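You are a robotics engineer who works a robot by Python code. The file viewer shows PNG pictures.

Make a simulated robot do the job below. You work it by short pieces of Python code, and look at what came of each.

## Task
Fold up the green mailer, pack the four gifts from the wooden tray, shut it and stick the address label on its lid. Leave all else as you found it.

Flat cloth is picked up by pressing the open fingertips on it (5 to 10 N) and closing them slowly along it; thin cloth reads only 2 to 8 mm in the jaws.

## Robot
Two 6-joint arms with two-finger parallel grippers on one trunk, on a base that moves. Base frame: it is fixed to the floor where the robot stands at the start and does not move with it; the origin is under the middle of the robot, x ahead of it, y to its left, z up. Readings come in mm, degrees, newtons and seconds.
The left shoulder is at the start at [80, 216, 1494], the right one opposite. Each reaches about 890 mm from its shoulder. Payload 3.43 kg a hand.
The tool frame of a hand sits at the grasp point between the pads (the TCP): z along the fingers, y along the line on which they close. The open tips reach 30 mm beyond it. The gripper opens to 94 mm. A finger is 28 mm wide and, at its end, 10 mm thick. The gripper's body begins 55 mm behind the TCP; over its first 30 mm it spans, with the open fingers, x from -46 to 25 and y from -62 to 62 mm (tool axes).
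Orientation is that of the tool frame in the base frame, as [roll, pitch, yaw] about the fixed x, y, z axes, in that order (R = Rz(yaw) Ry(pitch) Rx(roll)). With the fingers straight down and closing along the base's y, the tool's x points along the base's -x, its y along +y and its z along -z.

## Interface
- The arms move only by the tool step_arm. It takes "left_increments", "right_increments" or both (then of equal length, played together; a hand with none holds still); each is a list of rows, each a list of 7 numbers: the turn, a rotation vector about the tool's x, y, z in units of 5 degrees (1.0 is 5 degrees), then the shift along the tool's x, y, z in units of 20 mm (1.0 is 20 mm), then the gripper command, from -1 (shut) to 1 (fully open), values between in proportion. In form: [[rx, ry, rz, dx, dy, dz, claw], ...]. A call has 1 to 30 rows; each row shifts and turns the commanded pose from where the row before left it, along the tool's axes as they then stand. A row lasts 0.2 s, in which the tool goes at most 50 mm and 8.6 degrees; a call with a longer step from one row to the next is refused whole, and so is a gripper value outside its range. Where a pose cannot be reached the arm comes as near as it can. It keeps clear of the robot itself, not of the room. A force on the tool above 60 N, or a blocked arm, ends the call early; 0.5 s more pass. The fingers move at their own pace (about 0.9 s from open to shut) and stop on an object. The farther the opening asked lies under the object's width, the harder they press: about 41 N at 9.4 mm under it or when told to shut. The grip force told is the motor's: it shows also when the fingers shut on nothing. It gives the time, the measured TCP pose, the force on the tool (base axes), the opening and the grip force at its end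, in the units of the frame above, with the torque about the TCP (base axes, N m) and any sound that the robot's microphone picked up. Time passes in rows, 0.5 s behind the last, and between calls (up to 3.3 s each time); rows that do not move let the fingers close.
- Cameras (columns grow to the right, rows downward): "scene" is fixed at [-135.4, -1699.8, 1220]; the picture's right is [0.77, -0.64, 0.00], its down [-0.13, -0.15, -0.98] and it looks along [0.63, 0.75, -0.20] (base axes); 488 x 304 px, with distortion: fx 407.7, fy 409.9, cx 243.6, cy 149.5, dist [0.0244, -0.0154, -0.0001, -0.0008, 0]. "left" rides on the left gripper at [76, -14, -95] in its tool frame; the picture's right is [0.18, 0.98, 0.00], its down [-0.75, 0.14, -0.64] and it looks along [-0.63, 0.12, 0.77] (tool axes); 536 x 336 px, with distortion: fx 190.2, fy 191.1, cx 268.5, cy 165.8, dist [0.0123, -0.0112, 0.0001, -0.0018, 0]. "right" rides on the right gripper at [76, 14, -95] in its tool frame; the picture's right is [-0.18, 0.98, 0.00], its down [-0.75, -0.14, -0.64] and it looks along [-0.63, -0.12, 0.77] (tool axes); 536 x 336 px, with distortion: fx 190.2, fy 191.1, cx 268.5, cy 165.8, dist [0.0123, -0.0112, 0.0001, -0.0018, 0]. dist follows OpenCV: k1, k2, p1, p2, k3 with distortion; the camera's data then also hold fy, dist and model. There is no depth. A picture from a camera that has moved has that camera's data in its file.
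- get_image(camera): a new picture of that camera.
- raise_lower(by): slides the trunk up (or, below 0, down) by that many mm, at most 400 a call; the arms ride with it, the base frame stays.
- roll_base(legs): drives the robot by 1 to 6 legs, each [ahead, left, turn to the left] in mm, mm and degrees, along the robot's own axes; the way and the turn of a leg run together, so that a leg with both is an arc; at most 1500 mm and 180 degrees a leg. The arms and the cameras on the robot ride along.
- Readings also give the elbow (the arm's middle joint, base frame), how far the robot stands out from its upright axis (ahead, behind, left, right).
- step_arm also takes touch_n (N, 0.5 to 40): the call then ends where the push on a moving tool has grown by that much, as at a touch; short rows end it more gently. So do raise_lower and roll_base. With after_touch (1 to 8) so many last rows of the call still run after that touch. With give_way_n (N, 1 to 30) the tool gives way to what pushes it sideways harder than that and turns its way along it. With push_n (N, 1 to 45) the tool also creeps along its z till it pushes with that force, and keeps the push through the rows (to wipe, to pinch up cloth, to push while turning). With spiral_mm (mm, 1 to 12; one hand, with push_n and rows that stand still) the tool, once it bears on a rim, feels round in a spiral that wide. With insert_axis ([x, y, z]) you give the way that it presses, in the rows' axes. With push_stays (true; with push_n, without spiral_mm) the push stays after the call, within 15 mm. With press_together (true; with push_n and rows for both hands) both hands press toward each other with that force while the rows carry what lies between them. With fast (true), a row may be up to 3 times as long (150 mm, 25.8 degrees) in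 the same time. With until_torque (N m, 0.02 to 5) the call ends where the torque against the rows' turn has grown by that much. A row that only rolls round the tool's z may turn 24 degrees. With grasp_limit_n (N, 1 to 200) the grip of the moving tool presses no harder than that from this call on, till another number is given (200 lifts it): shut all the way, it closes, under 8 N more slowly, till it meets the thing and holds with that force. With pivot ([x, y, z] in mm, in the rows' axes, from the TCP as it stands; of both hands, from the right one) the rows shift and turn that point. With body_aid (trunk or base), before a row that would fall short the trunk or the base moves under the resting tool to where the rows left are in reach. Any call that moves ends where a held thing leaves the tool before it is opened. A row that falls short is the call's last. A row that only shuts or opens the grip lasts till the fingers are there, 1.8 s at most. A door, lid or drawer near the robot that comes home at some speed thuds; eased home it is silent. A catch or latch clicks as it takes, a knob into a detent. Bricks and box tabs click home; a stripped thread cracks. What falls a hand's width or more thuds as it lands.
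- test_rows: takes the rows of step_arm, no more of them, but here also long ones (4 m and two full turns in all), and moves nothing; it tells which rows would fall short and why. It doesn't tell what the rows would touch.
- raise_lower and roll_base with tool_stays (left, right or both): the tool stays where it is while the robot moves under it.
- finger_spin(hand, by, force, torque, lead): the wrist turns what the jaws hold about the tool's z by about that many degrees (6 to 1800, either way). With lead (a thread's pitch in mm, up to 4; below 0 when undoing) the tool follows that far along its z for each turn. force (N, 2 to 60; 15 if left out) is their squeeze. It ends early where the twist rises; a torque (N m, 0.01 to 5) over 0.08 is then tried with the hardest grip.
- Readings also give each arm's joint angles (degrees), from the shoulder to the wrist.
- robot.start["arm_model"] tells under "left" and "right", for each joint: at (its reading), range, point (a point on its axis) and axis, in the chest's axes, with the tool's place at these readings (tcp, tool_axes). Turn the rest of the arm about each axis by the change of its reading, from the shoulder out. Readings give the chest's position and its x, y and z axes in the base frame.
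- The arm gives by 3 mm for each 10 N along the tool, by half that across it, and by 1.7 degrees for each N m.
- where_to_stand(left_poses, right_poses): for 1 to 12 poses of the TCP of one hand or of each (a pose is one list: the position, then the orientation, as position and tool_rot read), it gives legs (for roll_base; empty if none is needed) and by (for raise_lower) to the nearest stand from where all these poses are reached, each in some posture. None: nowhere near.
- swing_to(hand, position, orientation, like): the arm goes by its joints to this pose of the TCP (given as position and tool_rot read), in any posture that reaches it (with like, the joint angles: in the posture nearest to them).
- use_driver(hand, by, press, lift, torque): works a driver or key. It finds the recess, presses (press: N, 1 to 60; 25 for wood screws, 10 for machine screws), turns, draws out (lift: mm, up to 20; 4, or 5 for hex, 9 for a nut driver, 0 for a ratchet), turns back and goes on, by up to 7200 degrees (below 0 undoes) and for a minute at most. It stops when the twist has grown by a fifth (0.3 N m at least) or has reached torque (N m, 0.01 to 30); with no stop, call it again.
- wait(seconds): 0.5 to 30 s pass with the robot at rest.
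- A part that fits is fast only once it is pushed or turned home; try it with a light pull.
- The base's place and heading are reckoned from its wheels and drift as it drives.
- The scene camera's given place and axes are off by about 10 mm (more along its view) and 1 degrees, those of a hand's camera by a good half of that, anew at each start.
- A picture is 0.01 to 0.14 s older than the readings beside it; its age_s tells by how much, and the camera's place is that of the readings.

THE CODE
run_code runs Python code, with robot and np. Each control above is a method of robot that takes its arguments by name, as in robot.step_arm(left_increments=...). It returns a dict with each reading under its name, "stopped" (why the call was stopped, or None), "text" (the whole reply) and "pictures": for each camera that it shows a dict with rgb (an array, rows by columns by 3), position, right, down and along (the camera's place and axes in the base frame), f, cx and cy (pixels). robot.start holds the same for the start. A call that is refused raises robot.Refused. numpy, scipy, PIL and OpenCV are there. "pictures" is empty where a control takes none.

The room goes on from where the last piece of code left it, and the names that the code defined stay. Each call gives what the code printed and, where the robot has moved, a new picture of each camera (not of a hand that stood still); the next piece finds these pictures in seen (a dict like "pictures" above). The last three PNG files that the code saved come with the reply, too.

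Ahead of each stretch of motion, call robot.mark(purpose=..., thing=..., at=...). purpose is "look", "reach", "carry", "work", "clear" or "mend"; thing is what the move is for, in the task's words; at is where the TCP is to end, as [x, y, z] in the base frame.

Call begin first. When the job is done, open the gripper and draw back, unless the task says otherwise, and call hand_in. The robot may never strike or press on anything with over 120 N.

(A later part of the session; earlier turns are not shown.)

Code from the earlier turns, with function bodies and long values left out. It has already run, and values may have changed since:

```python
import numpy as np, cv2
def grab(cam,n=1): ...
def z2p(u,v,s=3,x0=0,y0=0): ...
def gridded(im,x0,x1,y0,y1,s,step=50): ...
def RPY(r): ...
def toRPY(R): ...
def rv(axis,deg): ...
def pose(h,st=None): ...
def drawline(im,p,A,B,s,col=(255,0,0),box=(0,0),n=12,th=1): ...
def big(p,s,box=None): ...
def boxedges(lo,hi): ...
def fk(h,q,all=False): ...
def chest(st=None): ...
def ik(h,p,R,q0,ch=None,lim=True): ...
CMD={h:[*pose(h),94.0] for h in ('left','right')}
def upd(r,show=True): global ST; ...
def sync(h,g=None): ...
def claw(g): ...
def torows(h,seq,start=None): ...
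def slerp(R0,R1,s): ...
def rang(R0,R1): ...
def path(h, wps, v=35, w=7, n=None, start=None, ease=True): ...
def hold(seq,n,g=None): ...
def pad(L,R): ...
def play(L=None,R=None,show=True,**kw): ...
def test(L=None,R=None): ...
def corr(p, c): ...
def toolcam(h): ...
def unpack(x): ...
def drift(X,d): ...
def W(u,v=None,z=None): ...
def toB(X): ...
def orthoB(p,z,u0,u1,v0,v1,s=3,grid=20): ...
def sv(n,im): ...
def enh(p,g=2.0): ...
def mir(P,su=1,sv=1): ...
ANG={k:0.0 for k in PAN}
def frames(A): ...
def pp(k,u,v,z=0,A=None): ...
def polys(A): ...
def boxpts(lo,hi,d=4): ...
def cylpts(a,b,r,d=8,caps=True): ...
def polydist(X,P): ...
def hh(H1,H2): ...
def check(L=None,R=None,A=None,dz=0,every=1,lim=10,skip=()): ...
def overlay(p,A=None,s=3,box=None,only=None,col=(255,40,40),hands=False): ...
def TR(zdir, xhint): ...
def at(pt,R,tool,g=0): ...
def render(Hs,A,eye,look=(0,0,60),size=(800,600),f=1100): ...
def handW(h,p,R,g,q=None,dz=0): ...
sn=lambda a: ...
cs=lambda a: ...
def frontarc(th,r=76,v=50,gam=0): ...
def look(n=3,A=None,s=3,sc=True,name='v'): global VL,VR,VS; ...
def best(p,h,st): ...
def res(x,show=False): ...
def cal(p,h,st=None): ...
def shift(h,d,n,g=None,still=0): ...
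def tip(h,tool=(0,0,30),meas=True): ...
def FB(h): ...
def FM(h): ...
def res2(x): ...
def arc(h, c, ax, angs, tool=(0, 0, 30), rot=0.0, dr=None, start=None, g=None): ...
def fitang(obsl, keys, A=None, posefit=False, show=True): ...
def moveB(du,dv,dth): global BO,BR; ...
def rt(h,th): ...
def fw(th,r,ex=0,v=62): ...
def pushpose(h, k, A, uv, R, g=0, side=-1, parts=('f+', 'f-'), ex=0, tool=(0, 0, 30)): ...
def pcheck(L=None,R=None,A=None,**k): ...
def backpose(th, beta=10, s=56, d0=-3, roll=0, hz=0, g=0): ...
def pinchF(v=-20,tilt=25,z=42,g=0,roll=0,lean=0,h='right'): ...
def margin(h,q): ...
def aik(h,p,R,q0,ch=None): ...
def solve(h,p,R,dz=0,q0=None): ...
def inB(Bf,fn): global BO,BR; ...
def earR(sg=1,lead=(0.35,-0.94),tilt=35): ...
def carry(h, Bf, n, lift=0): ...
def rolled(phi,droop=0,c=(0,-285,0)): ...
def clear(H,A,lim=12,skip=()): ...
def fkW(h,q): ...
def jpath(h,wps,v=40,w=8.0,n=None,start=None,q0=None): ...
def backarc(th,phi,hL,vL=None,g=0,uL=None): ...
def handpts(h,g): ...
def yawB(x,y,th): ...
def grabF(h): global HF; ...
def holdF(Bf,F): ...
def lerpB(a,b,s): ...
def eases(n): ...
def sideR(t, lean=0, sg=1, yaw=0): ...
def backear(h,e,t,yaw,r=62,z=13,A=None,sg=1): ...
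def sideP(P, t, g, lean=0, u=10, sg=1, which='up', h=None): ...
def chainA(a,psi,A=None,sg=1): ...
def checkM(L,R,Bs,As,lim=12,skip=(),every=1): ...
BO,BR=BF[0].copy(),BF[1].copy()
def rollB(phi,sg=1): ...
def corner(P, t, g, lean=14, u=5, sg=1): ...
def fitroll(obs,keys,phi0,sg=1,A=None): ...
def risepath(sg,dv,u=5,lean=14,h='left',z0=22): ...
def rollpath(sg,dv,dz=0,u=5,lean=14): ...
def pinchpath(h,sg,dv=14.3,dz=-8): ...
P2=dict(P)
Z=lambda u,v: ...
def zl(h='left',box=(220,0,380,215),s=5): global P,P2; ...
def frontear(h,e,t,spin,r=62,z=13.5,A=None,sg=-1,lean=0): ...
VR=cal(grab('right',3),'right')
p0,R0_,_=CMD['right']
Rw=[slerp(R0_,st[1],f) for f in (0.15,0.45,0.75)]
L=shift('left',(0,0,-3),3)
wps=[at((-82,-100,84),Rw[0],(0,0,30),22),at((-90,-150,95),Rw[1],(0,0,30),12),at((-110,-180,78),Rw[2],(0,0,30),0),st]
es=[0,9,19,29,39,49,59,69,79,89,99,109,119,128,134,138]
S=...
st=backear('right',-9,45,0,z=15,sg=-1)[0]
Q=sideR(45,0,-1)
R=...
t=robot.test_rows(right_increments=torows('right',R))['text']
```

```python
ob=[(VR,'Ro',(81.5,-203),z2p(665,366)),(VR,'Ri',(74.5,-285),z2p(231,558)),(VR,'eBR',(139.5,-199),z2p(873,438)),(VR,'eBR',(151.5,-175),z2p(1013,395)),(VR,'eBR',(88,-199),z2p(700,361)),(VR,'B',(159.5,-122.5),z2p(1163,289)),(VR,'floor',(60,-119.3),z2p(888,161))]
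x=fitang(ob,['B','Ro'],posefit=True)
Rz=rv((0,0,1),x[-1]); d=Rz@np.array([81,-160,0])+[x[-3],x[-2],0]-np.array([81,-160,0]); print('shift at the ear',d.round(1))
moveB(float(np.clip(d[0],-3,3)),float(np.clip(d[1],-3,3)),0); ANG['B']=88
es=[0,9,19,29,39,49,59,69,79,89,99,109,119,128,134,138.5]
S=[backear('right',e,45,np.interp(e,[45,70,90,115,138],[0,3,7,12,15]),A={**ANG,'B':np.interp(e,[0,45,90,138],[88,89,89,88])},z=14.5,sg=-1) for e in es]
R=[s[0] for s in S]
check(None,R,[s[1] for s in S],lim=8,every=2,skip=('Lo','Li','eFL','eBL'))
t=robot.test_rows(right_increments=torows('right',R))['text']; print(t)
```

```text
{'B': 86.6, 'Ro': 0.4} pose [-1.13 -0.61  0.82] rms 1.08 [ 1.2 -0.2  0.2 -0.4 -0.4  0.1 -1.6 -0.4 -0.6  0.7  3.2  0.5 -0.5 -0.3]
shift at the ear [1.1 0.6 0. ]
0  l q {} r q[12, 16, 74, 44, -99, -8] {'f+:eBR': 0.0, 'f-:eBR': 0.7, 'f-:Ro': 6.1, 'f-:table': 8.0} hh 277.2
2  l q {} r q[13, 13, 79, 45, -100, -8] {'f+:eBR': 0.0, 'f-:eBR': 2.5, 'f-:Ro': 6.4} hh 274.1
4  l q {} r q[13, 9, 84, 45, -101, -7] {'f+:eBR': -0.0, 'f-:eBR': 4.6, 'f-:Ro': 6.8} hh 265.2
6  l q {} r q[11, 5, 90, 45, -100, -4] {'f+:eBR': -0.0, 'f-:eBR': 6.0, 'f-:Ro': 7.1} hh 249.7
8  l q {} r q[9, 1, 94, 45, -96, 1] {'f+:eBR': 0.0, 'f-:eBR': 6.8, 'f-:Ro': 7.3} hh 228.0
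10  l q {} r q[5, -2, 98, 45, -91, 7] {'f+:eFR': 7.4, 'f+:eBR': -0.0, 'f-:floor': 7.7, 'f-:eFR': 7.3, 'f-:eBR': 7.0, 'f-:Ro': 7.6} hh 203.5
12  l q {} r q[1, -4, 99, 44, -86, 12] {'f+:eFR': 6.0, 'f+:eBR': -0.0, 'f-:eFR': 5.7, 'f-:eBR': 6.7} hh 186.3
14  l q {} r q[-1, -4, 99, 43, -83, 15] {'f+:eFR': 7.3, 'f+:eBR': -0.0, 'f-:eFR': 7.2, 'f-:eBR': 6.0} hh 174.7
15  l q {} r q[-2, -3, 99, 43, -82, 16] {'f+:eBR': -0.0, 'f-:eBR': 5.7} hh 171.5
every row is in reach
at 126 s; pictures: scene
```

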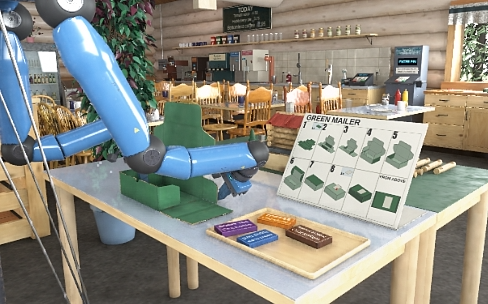

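```python
S=[backear('right',e,45,np.interp(e,[45,70,90,115,138],[0,3,7,12,15]),r=60,A={**ANG,'B':np.interp(e,[0,45,90,138],[87.5,89,89,88])},z=14.5,sg=-1) for e in es]
R=[s[0] for s in S]
robot.mark(purpose='work',thing='right back ear of the green mailer',at=[float(x) for x in R[-1][0]])
r=play(None,R,touch_n=9)
print(tip('right'),tip('right',meas=False),FB('left'),FB('right'))
VR=cal(grab('right',3),'right'); sv('vr',overlay(VR,S[-1][1],3))
```

```text
t 132.5 stopped: None | right joints allow a turn about the tool's z of: [150.0, -180.0] | chest z 1352.8
  left [483.9, -378.5, 846.9] [179.8, 14.3, -176.8] F [-1.7, 1.3, 2.9] T [0.01, -0.24, 0.05] open 12.9 40.5 q [-10.1, -8.2, 0.0, 115.0, -2.6, -92.6, 9.7]
  right [523.5, -608.0, 840.1] [134.9, 0.0, 168.1] F [-0.5, -1.5, 0.7] T [-0.03, -0.02, -0.04] open 0.1 31.8 q [-1.4, -3.6, 0.0, 99.2, 43.2, -82.6, 15.7]
    right meas-cmd [-3.  -0.4  1.5] 0.14
[ 27.89 -87.37  17.82] [ 30.9  -87.19  16.26] [-1.63  1.39  2.9 ] [-0.58 -1.47  0.7 ]
at 132 s; pictures: scene, right, vr.png
```

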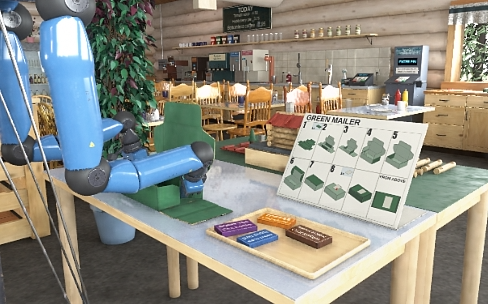

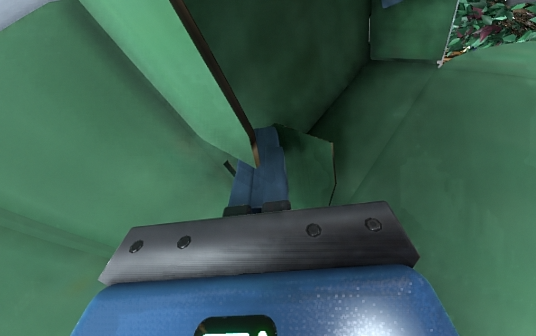

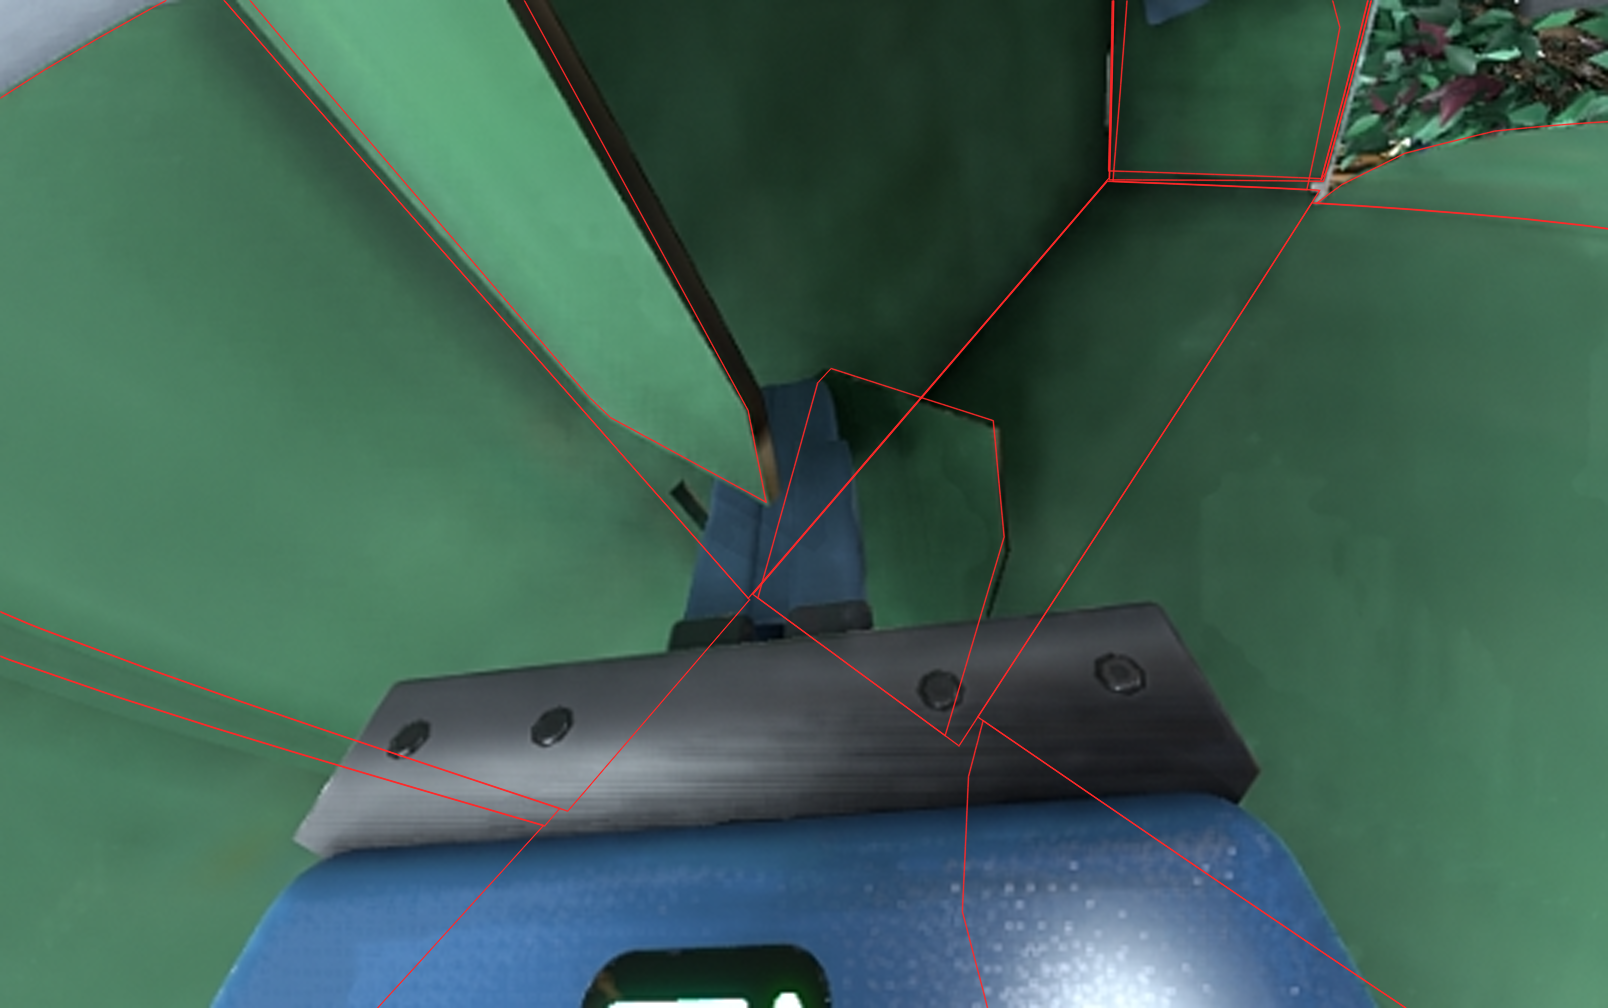

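```python
ANG['eBR']=89
FLATB=(BO.copy(),BR.copy())
LH0=[x.copy() if hasattr(x,'copy') else x for x in CMD['left']]
def rollW(phi):
    Rr=rv((1,0,0),-phi); c=np.array([0,127.,-1.1]); return (FLATB[0]+FLATB[1]@(c-Rr@c),FLATB[1]@Rr)
def holdL(Bf,dz=0):
    p,R,g=LH0; return (Bf[0]+Bf[1]@(FLATB[1].T@(p-FLATB[0]))+[0,0,dz],Bf[1]@FLATB[1].T@R,g)
pre=corner((294,40),44,0,sg=-1)
w1=at((19,-135,30),sideR(45,6,-1,9),(0,0,30),0)
w2=at((8,-250,34),sideR(45,13,-1,1),(0,0,30),0)
R=path('right',[w1,w2,pre],v=26); n=len(R)
ph=[0]*(n-1)+list(8.5*eases(5)); R=hold(R,4)
Bs=[rollW(p) for p in ph]; L=[holdL(b) for b in Bs]
checkM(L,R,Bs,[ANG],lim=12,skip=('Lo','Li','eFL','eBL'))
H=handW('right',*pre,solve('right',pre[0],pre[1])[0])
X=np.vstack(list(H.values())); m=X[:,1]<-835; print('lowest over tray',X[m,2].min()-800)
print(robot.test_rows(left_increments=torows('left',L),right_increments=torows('right',R))['text'])
```

```text
0  l q[-10, -8, 115, -2, -93, 10] {'f+:floor': 11.5, 'f-:floor': 11.5} r q[0, -4, 100, 44, -84, 13] {'f+:eFR': 10.1, 'f+:eBR': -1.1, 'f-:floor': 11.0, 'f-:eFR': 10.1, 'f-:eBR': -1.1} hh 181.7
1  l q[-10, -8, 115, -2, -93, 10] {'f+:floor': 11.5, 'f-:floor': 11.5} r q[4, -4, 102, 44, -88, 7] {'f+:eFR': 9.1, 'f+:eBR': -1.1, 'f-:eFR': 10.4, 'f-:eBR': -1.0} hh 200.2
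2  l q[-10, -8, 115, -2, -93, 10] {'f+:floor': 11.5, 'f-:floor': 11.5} r q[9, -5, 103, 45, -91, 1] {'f+:eBR': 10.1} hh 220.9
3  l q[-10, -8, 115, -2, -93, 10] {'f+:floor': 11.5, 'f-:floor': 11.5} r q[13, -4, 102, 46, -94, -4] {} hh 244.0
4  l q[-10, -8, 115, -2, -93, 10] {'f+:floor': 11.5, 'f-:floor': 11.5} r q[17, -3, 101, 46, -97, -9] {} hh 267.3
5  l q[-10, -8, 115, -2, -93, 10] {'f+:floor': 11.5, 'f-:floor': 11.5} r q[21, -2, 100, 47, -101, -14] {} hh 290.7
6  l q[-10, -8, 115, -2, -93, 10] {'f+:floor': 11.5, 'f-:floor': 11.5} r q[25, -1, 99, 47, -104, -19] {} hh 314.4
7  l q[-10, -8, 115, -2, -93, 10] {'f+:floor': 11.5, 'f-:floor': 11.5} r q[29, 0, 97, 47, -106, -23] {} hh 326.0
8  l q[-10, -8, 115, -2, -93, 10] {'f+:floor': 11.5, 'f-:floor': 11.5} r q[32, 2, 96, 46, -108, -26] {} hh 332.9
9  l q[-9, -8, 115, -1, -93, 9] {'f+:floor': 11.5, 'f-:floor': 11.5} r q[33, 3, 95, 46, -109, -28] {} hh 338.5
10  l q[-8, -8, 115, 1, -92, 8] {'f+:floor': 11.5, 'f-:floor': 11.5} r q[33, 3, 95, 46, -109, -28] {} hh 341.2
11  l q[-6, -8, 115, 4, -92, 7] {'f+:floor': 11.5, 'f-:floor': 11.5} r q[33, 3, 95, 46, -109, -28] {'f+:Ri': 9.1} hh 344.0
12  l q[-4, -8, 115, 6, -92, 6] {'f+:floor': 11.5, 'f-:floor': 11.5} r q[33, 3, 95, 46, -109, -28] {} hh 346.7
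13  l q[-3, -9, 115, 7, -92, 5] {'f+:floor': 11.5, 'f-:floor': 11.5} r q[33, 3, 95, 46, -109, -28] {} hh 348.1
lowest over tray 44.569603330018595
every row is in reach
at 132 s; pictures: scene
```

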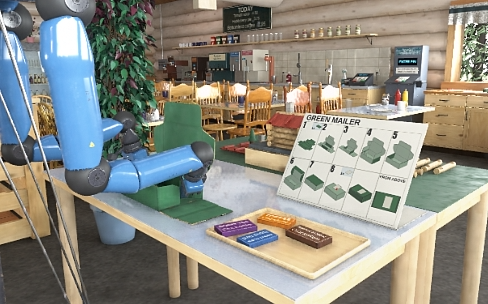

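```python
robot.mark(purpose='reach',thing='right side wall of the green mailer',at=[float(x) for x in R[-1][0]])
r=play(L,R)
print(tip('right'),tip('right',meas=False),FB('left'),FB('right'))
inB(rollW(8.5),lambda:look())
```

```text
t 135.5 stopped: None | left joints allow a turn about the tool's z of: [170.0, -160.0] / right joints allow a turn about the tool's z of: [200.0, -140.0] | chest z 1352.8
  left [484.5, -372.0, 846.9] [-171.4, 14.1, -175.2] F [1.4, -0.9, 2.1] T [0.14, -0.23, -0.09] open 12.9 41.3 q [-3.0, -8.9, 0.0, 115.2, 7.5, -91.5, 4.8]
  right [511.5, -820.8, 855.7] [135.7, 13.9, -177.1] F [-0.1, -1.2, 0.0] T [0.03, 0.02, -0.03] open 0.1 32.1 q [33.5, 2.5, 0.0, 95.2, 45.8, -109.2, -27.6]
    left meas-cmd [-1.9  1.9  0.3] 0.4
    right meas-cmd [-2.1  1.4 -0.3] 0.31
[   4.5  -298.85   33.76] [   6.51 -300.47   33.93] [ 1.35 -0.97  2.1 ] [-0.16 -1.19  0.  ]
at 136 s; pictures: scene, right, left, vl.png, vr.png, vs.png
```

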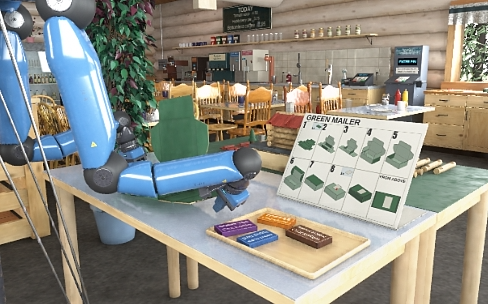

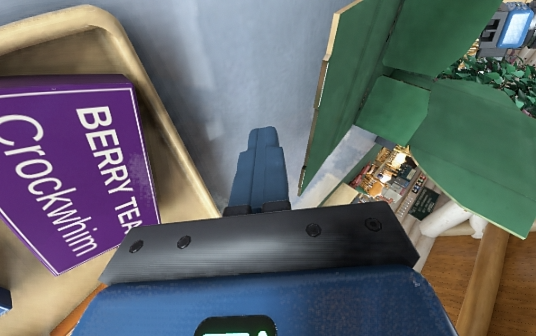

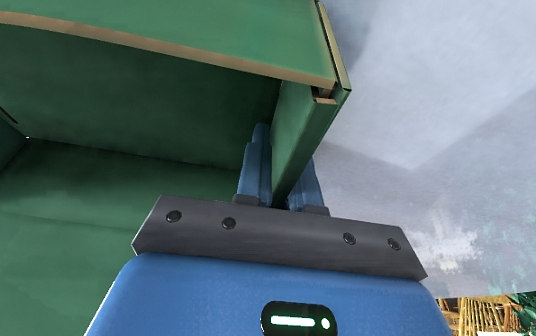

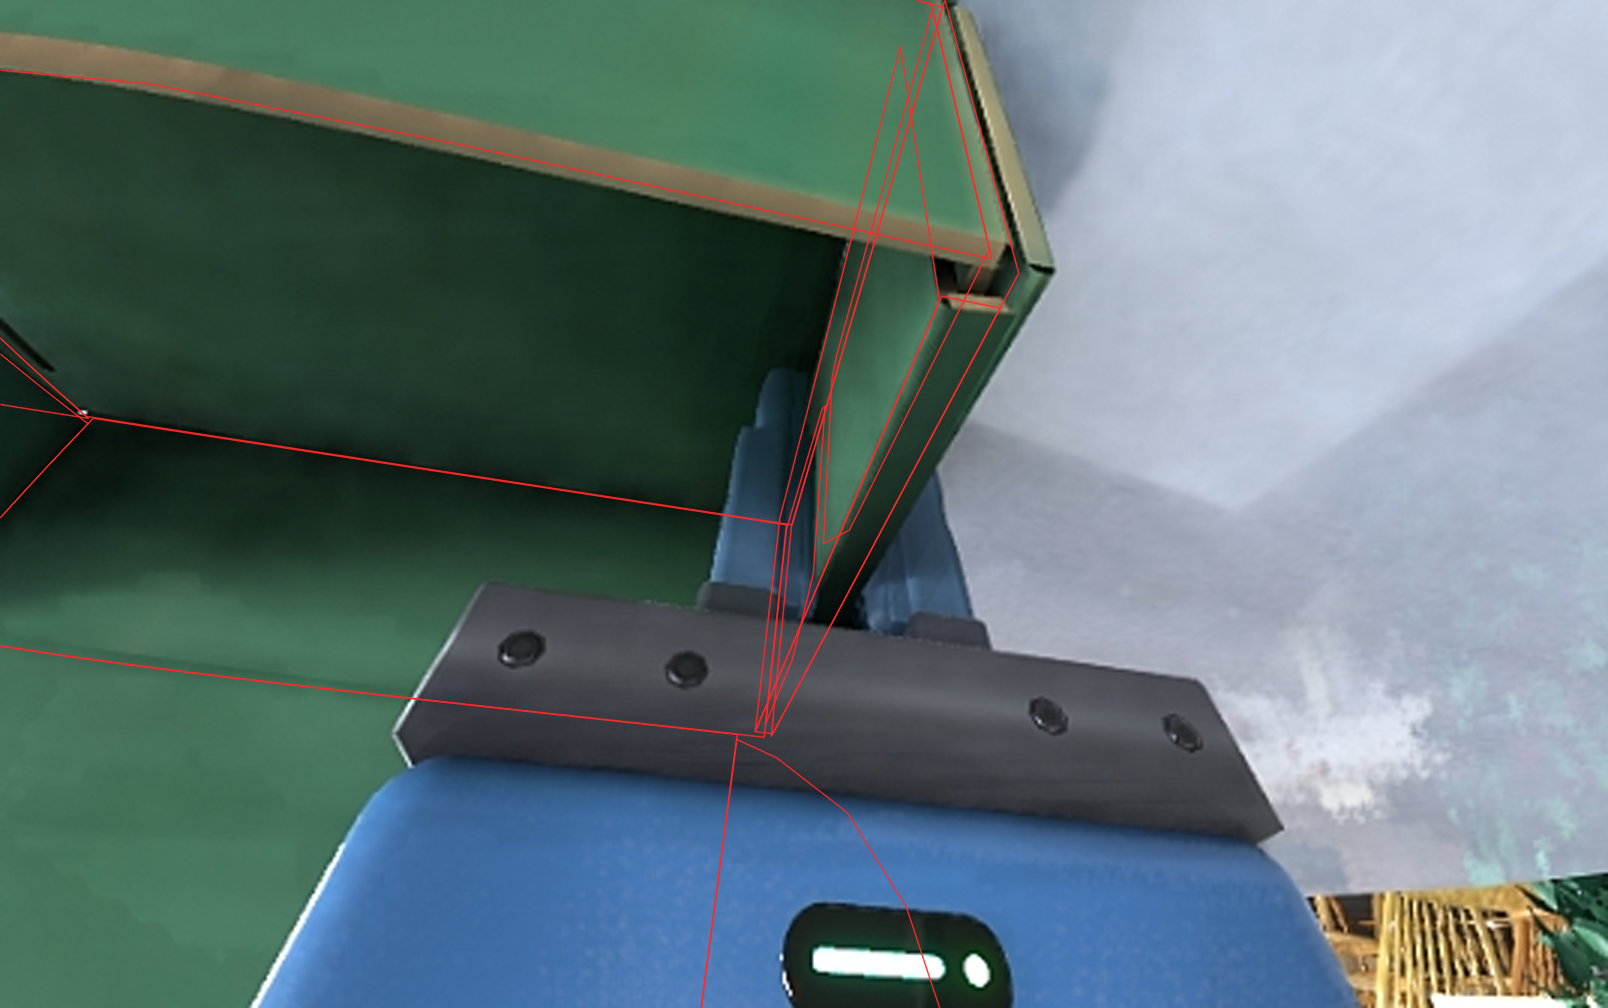

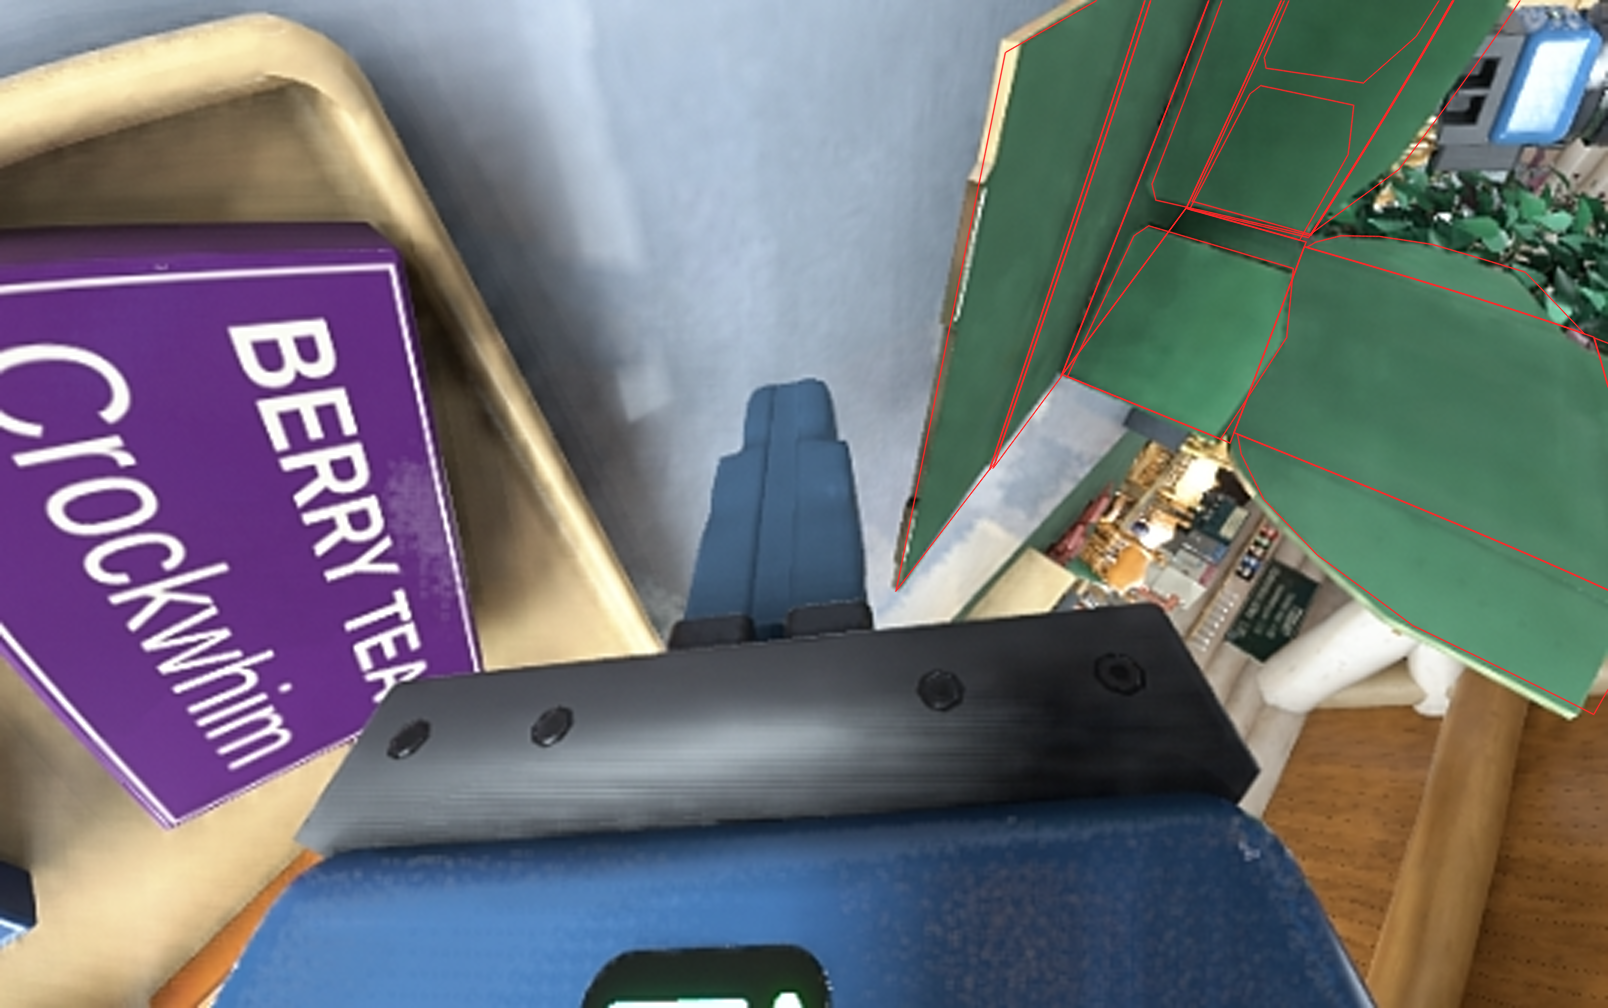

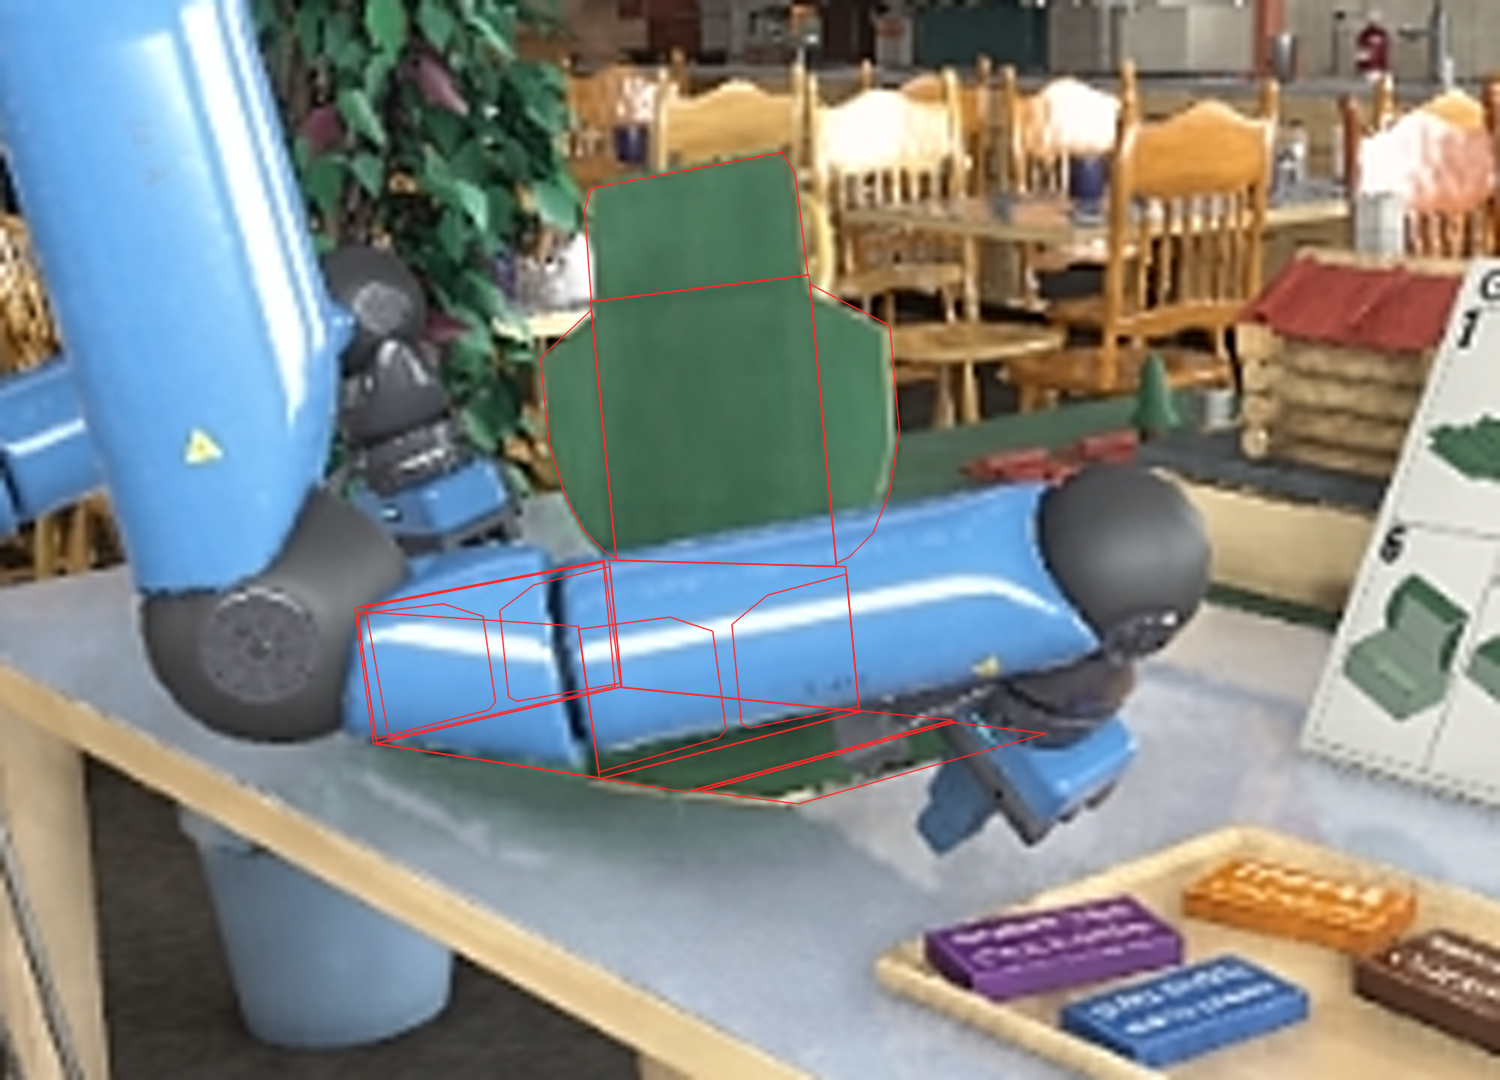

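```python
G1=VR
K=[((280,41),44,0),((266,44),44,0),((264,51),44,0),((261,58),43.5,0),((255,65),43,0),((245,73),42.5,0),((230,82),42,8),((213,92),41,16),((197,100),40,24),((180,107),39,32),((163,113),37.5,40),((145,116),36,40),((127,116),34,40),((114,113),33,40),((105,108.5),32,40)]
R=[corner((P_[0]+(1 if i<6 else 0),P_[1]),t,g,14,6.5,-1) for i,(P_,t,g) in enumerate(K)]
ph=[8.5,8.5,7.5,5.5,3.5,1.6,0.4,0]; Bs=[rollW(p) for p in ph]; L=[holdL(b) for b in Bs]
Lp,Rp=pad(L,R)
t=robot.test_rows(left_increments=torows('left',Lp),right_increments=torows('right',Rp))['text']; print(t)
if t.startswith('every'):
    robot.mark(purpose='work',thing='right side wall of the green mailer',at=[float(x) for x in R[-1][0]])
    r=play(L,R)
    print(tip('right'),tip('right',meas=False),FB('left'),FB('right'))
    look(A=chainA(90,38,sg=-1),sc=False)
```

```text
every row is in reach
t 139.0 stopped: None | left joints allow a turn about the tool's z of: [180.0, -160.0] / right joints allow a turn about the tool's z of: [160.0, -170.0] | chest z 1352.8
  left [484.7, -378.0, 847.7] [179.7, 14.3, -177.0] F [1.7, 4.3, 3.5] T [0.06, 0.31, 0.01] open 12.9 41.2 q [-10.0, -8.4, 0.0, 115.1, -2.7, -92.7, 9.5]
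  right [505.2, -646.0, 920.8] [148.2, 14.2, -177.0] F [0.3, -4.4, 1.8] T [-0.01, -0.01, 0.04] open 39.5 0.0 q [-0.7, -5.1, 0.0, 120.0, 32.1, -98.8, 6.4]
    left meas-cmd [-2.   2.8  1.5] 0.42
    right meas-cmd [-1.9  0.5  1.4] 0.28
[   8.41 -129.09   94.98] [  10.22 -129.59   93.59] [1.92 4.21 3.5 ] [ 0.07 -4.41  1.8 ]
at 139 s; pictures: scene, right, left, vl.png, vr.png
```

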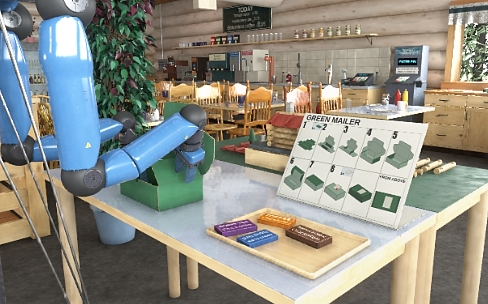

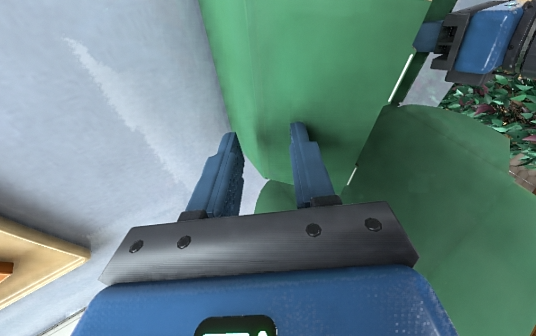

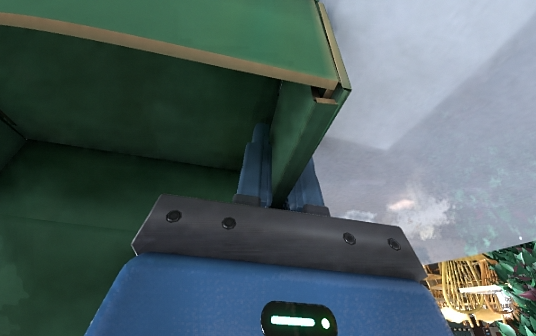

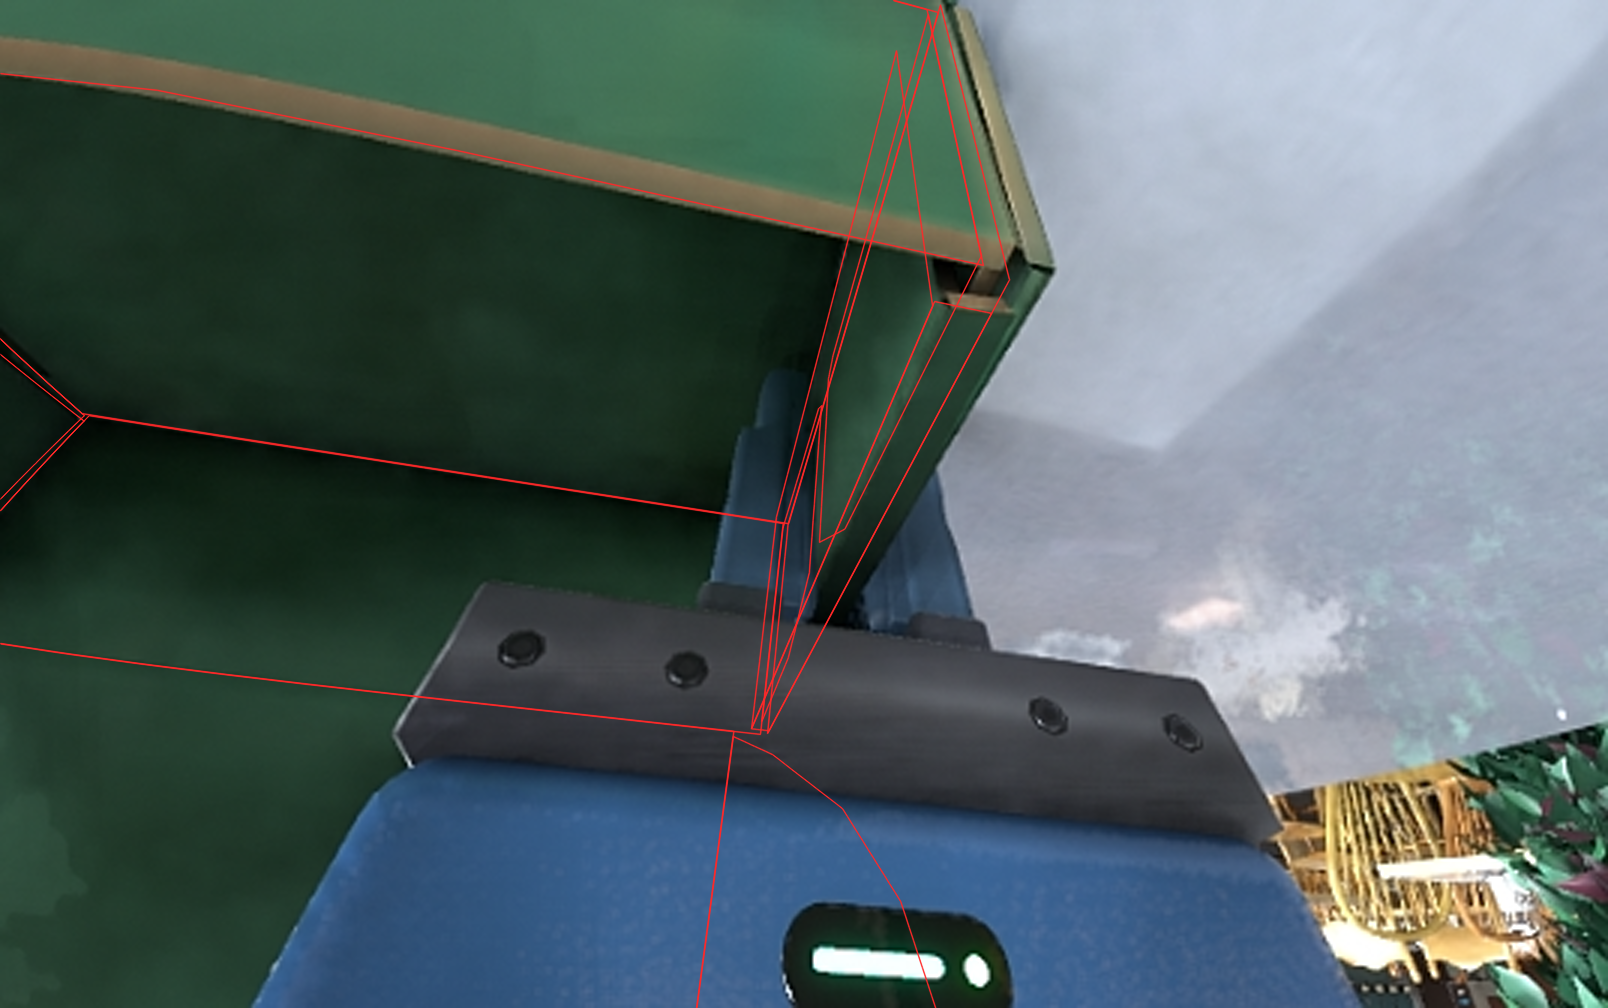

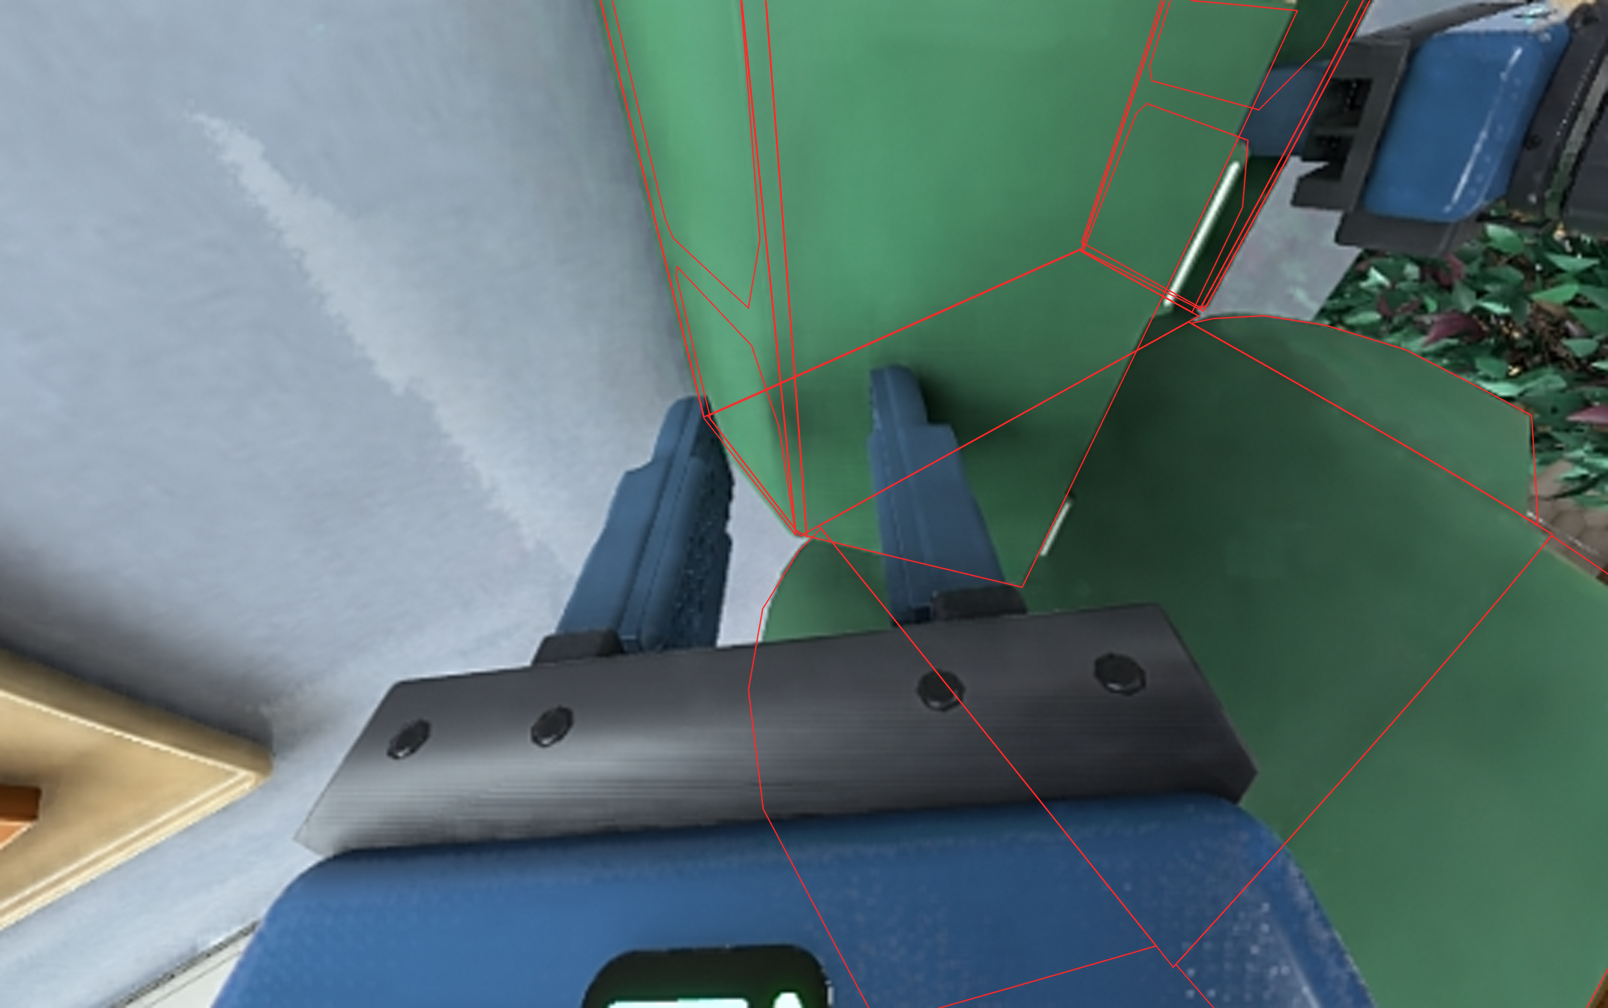

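```python
K=[((141,78),31),((135,71),28.5),((130.5,65),25),((128,59),20.5),((127.2,52),15),((127,44),9.5),((127.3,35),4.5),((127.7,26),1),((128.3,19),-1)]
R=[sideP((Q[0]+1.0,Q[1]-1.0),t,40,14,6.5,-1,which='lo') for Q,t in K]
As=[chainA(90,p,sg=-1) for p in (52,70,88,103,116,128,138,145,150)]
check(None,R,As,lim=6,skip=('Lo','Li','eFL','eBL'),every=2)
t=robot.test_rows(right_increments=torows('right',R))['text']; print(t)
if t.startswith('every'):
    robot.mark(purpose='work',thing='right side wall of the green mailer',at=[float(x) for x in R[-1][0]])
    r=play(None,R,touch_n=25)
    print(tip('right'),tip('right',meas=False),FB('left'),FB('right'))
    VR=cal(grab('right',3),'right'); sv('vr',overlay(VR,chainA(90,152,sg=-1),3))
```

```text
0  l q {} r q[-2, -6, 120, 31, -97, 7] {'f+:Ri': -1.1} hh 175.1
2  l q {} r q[-8, -6, 119, 23, -95, 11] {'f+:Ri': -1.1, 'f-:Ro': 5.9} hh 163.1
4  l q {} r q[-16, -5, 118, 11, -95, 17] {'f+:Ri': -1.0, 'f-:eFR': 4.6, 'f-:eBR': 3.3, 'f-:Ro': 2.6} hh 158.0
6  l q {} r q[-24, -4, 114, -1, -96, 23] {'f+:Ri': -1.1, 'f-:eFR': 4.7, 'f-:eBR': 3.4, 'f-:Ro': 2.7} hh 146.1
8  l q {} r q[-27, -3, 110, -7, -95, 26] {'f+:Ri': -1.1, 'f-:eFR': 4.8, 'f-:eBR': 3.7, 'f-:Ro': 2.6} hh 137.9
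every row is in reach
t 142.8 stopped: None | right joints allow a turn about the tool's z of: [140.0, -190.0] | chest z 1354.0
  left [484.6, -378.5, 847.7] [179.9, 14.2, -177.3] F [0.1, 2.0, 3.6] T [-0.02, -0.04, -0.14] open 12.9 41.1 q [-10.0, -8.3, 0.0, 115.0, -2.5, -92.7, 9.3]
  right [497.1, -609.8, 850.2] [-179.3, 14.0, -177.3] F [0.1, -1.8, 4.9] T [0.17, 0.03, 0.01] open 40.7 3.0 q [-26.9, -2.9, 0.0, 110.4, -6.9, -95.2, 26.0]
    right meas-cmd [-3.4  0.3  2.3] 0.37
[   3.22 -108.73   19.99] [   6.58 -109.3    17.66] [0.2  1.99 3.6 ] [ 0.01 -1.8   4.9 ]
at 143 s; pictures: scene, right, vr.png
```

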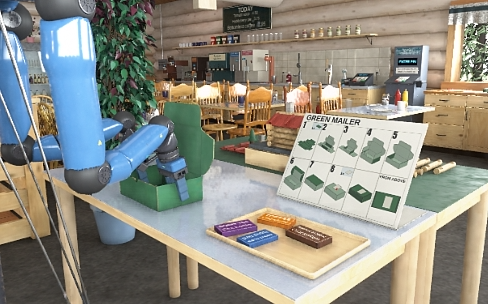

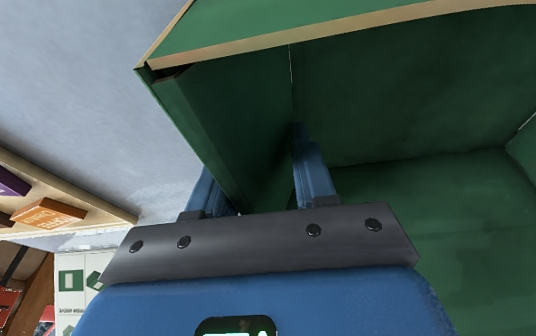

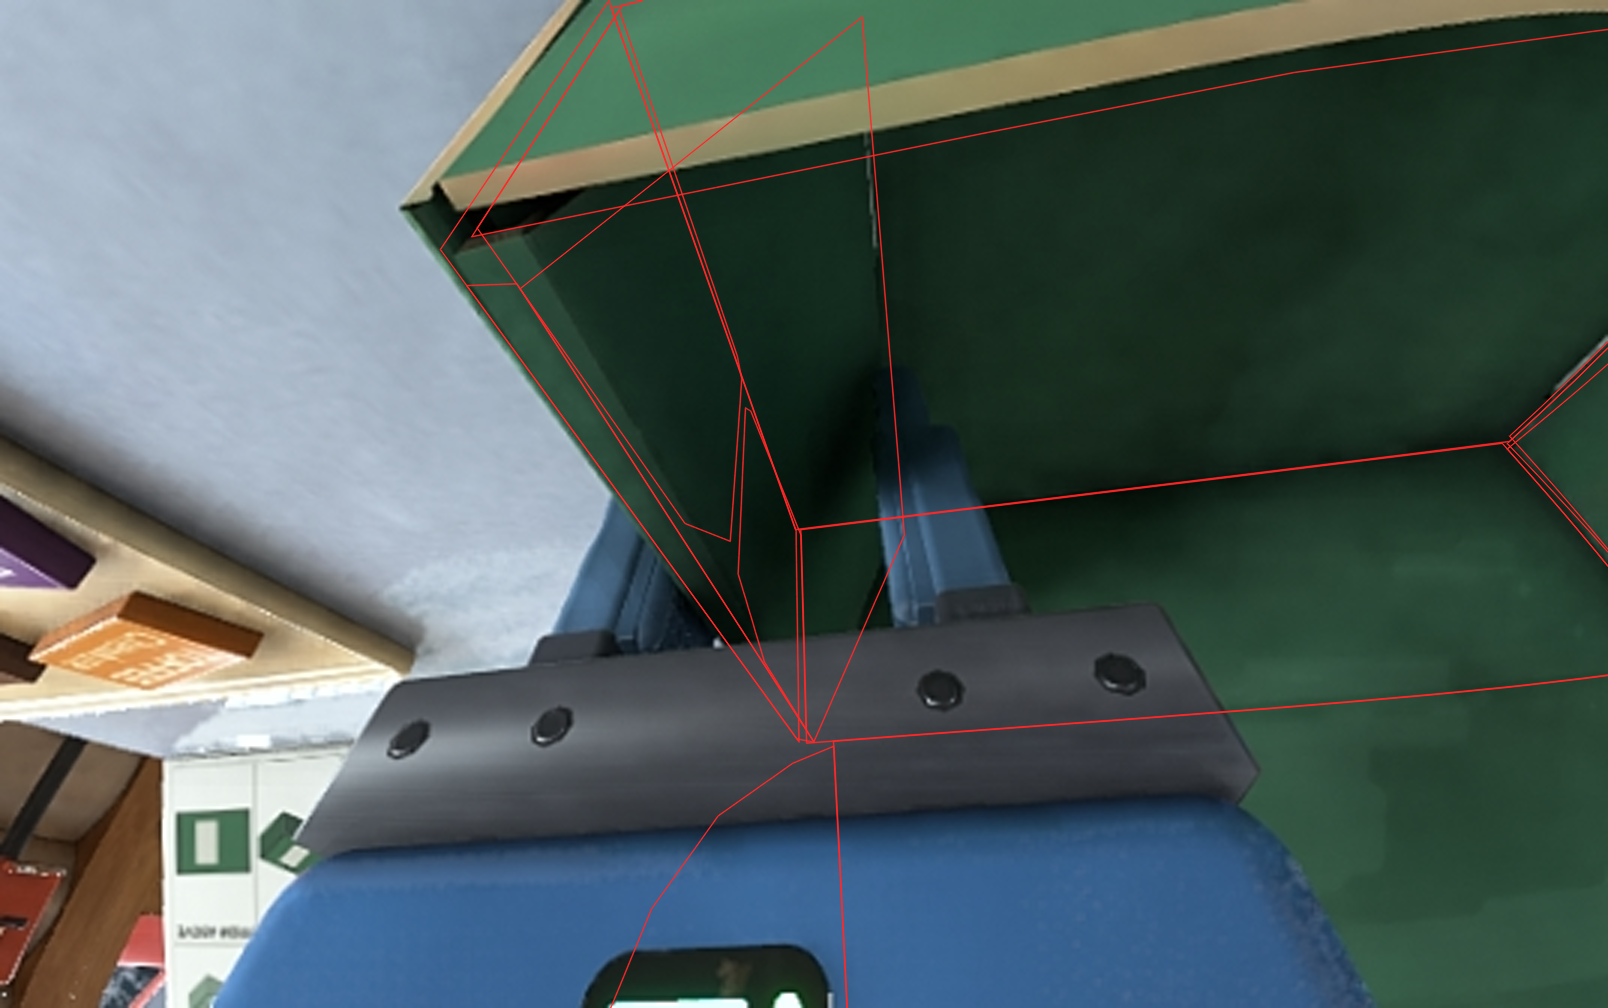

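```python
gs=[34,28,22,16,10,0,0]; fs=[.14,.32,.5,.68,.85,.96,1]
R=[at((6.5,-109.3-17.7*f,17.7+1.5*f),sideR(-1-3*f,14,-1),(0,0,30),g) for g,f in zip(gs,fs)]
R=hold(R,2)
print(robot.test_rows(right_increments=torows('right',R))['text'])
robot.mark(purpose='work',thing='right side wall of the green mailer',at=[float(x) for x in R[-1][0]])
r=play(None,R,grasp_limit_n=24)
print(tip('right'),FM('left'),FM('right'))
zl('right',(150,0,330,215),5); sv('z2',orthoB(P2,1.1,-100,40,-140,-90,s=8,grid=10))
```

```text
every row is in reach
t 145.1 stopped: None | right joints allow a turn about the tool's z of: [140.0, -190.0] | chest z 1354.0
  left [484.7, -381.8, 846.5] [-179.8, 14.2, -177.1] F [0.1, -4.6, 2.7] T [-0.26, -0.12, -0.02] open 12.9 40.7 q [-10.1, -8.3, 0.0, 115.0, -2.1, -92.6, 9.6]
  right [500.1, -622.9, 852.8] [-178.4, 14.0, -177.5] F [-0.5, 4.9, 2.9] T [1.18, -0.02, 0.01] open 21.2 17.1 q [-25.5, -3.3, 0.0, 111.1, -7.6, -95.9, 24.7]
    right meas-cmd [-1.2  3.3  3.5] 2.33
[   5.52 -122.46   22.6 ] [ 0.   -6.86  2.26] [-0.08  6.1   3.78]
at 145 s; pictures: scene, right, z1.png, z2.png
```

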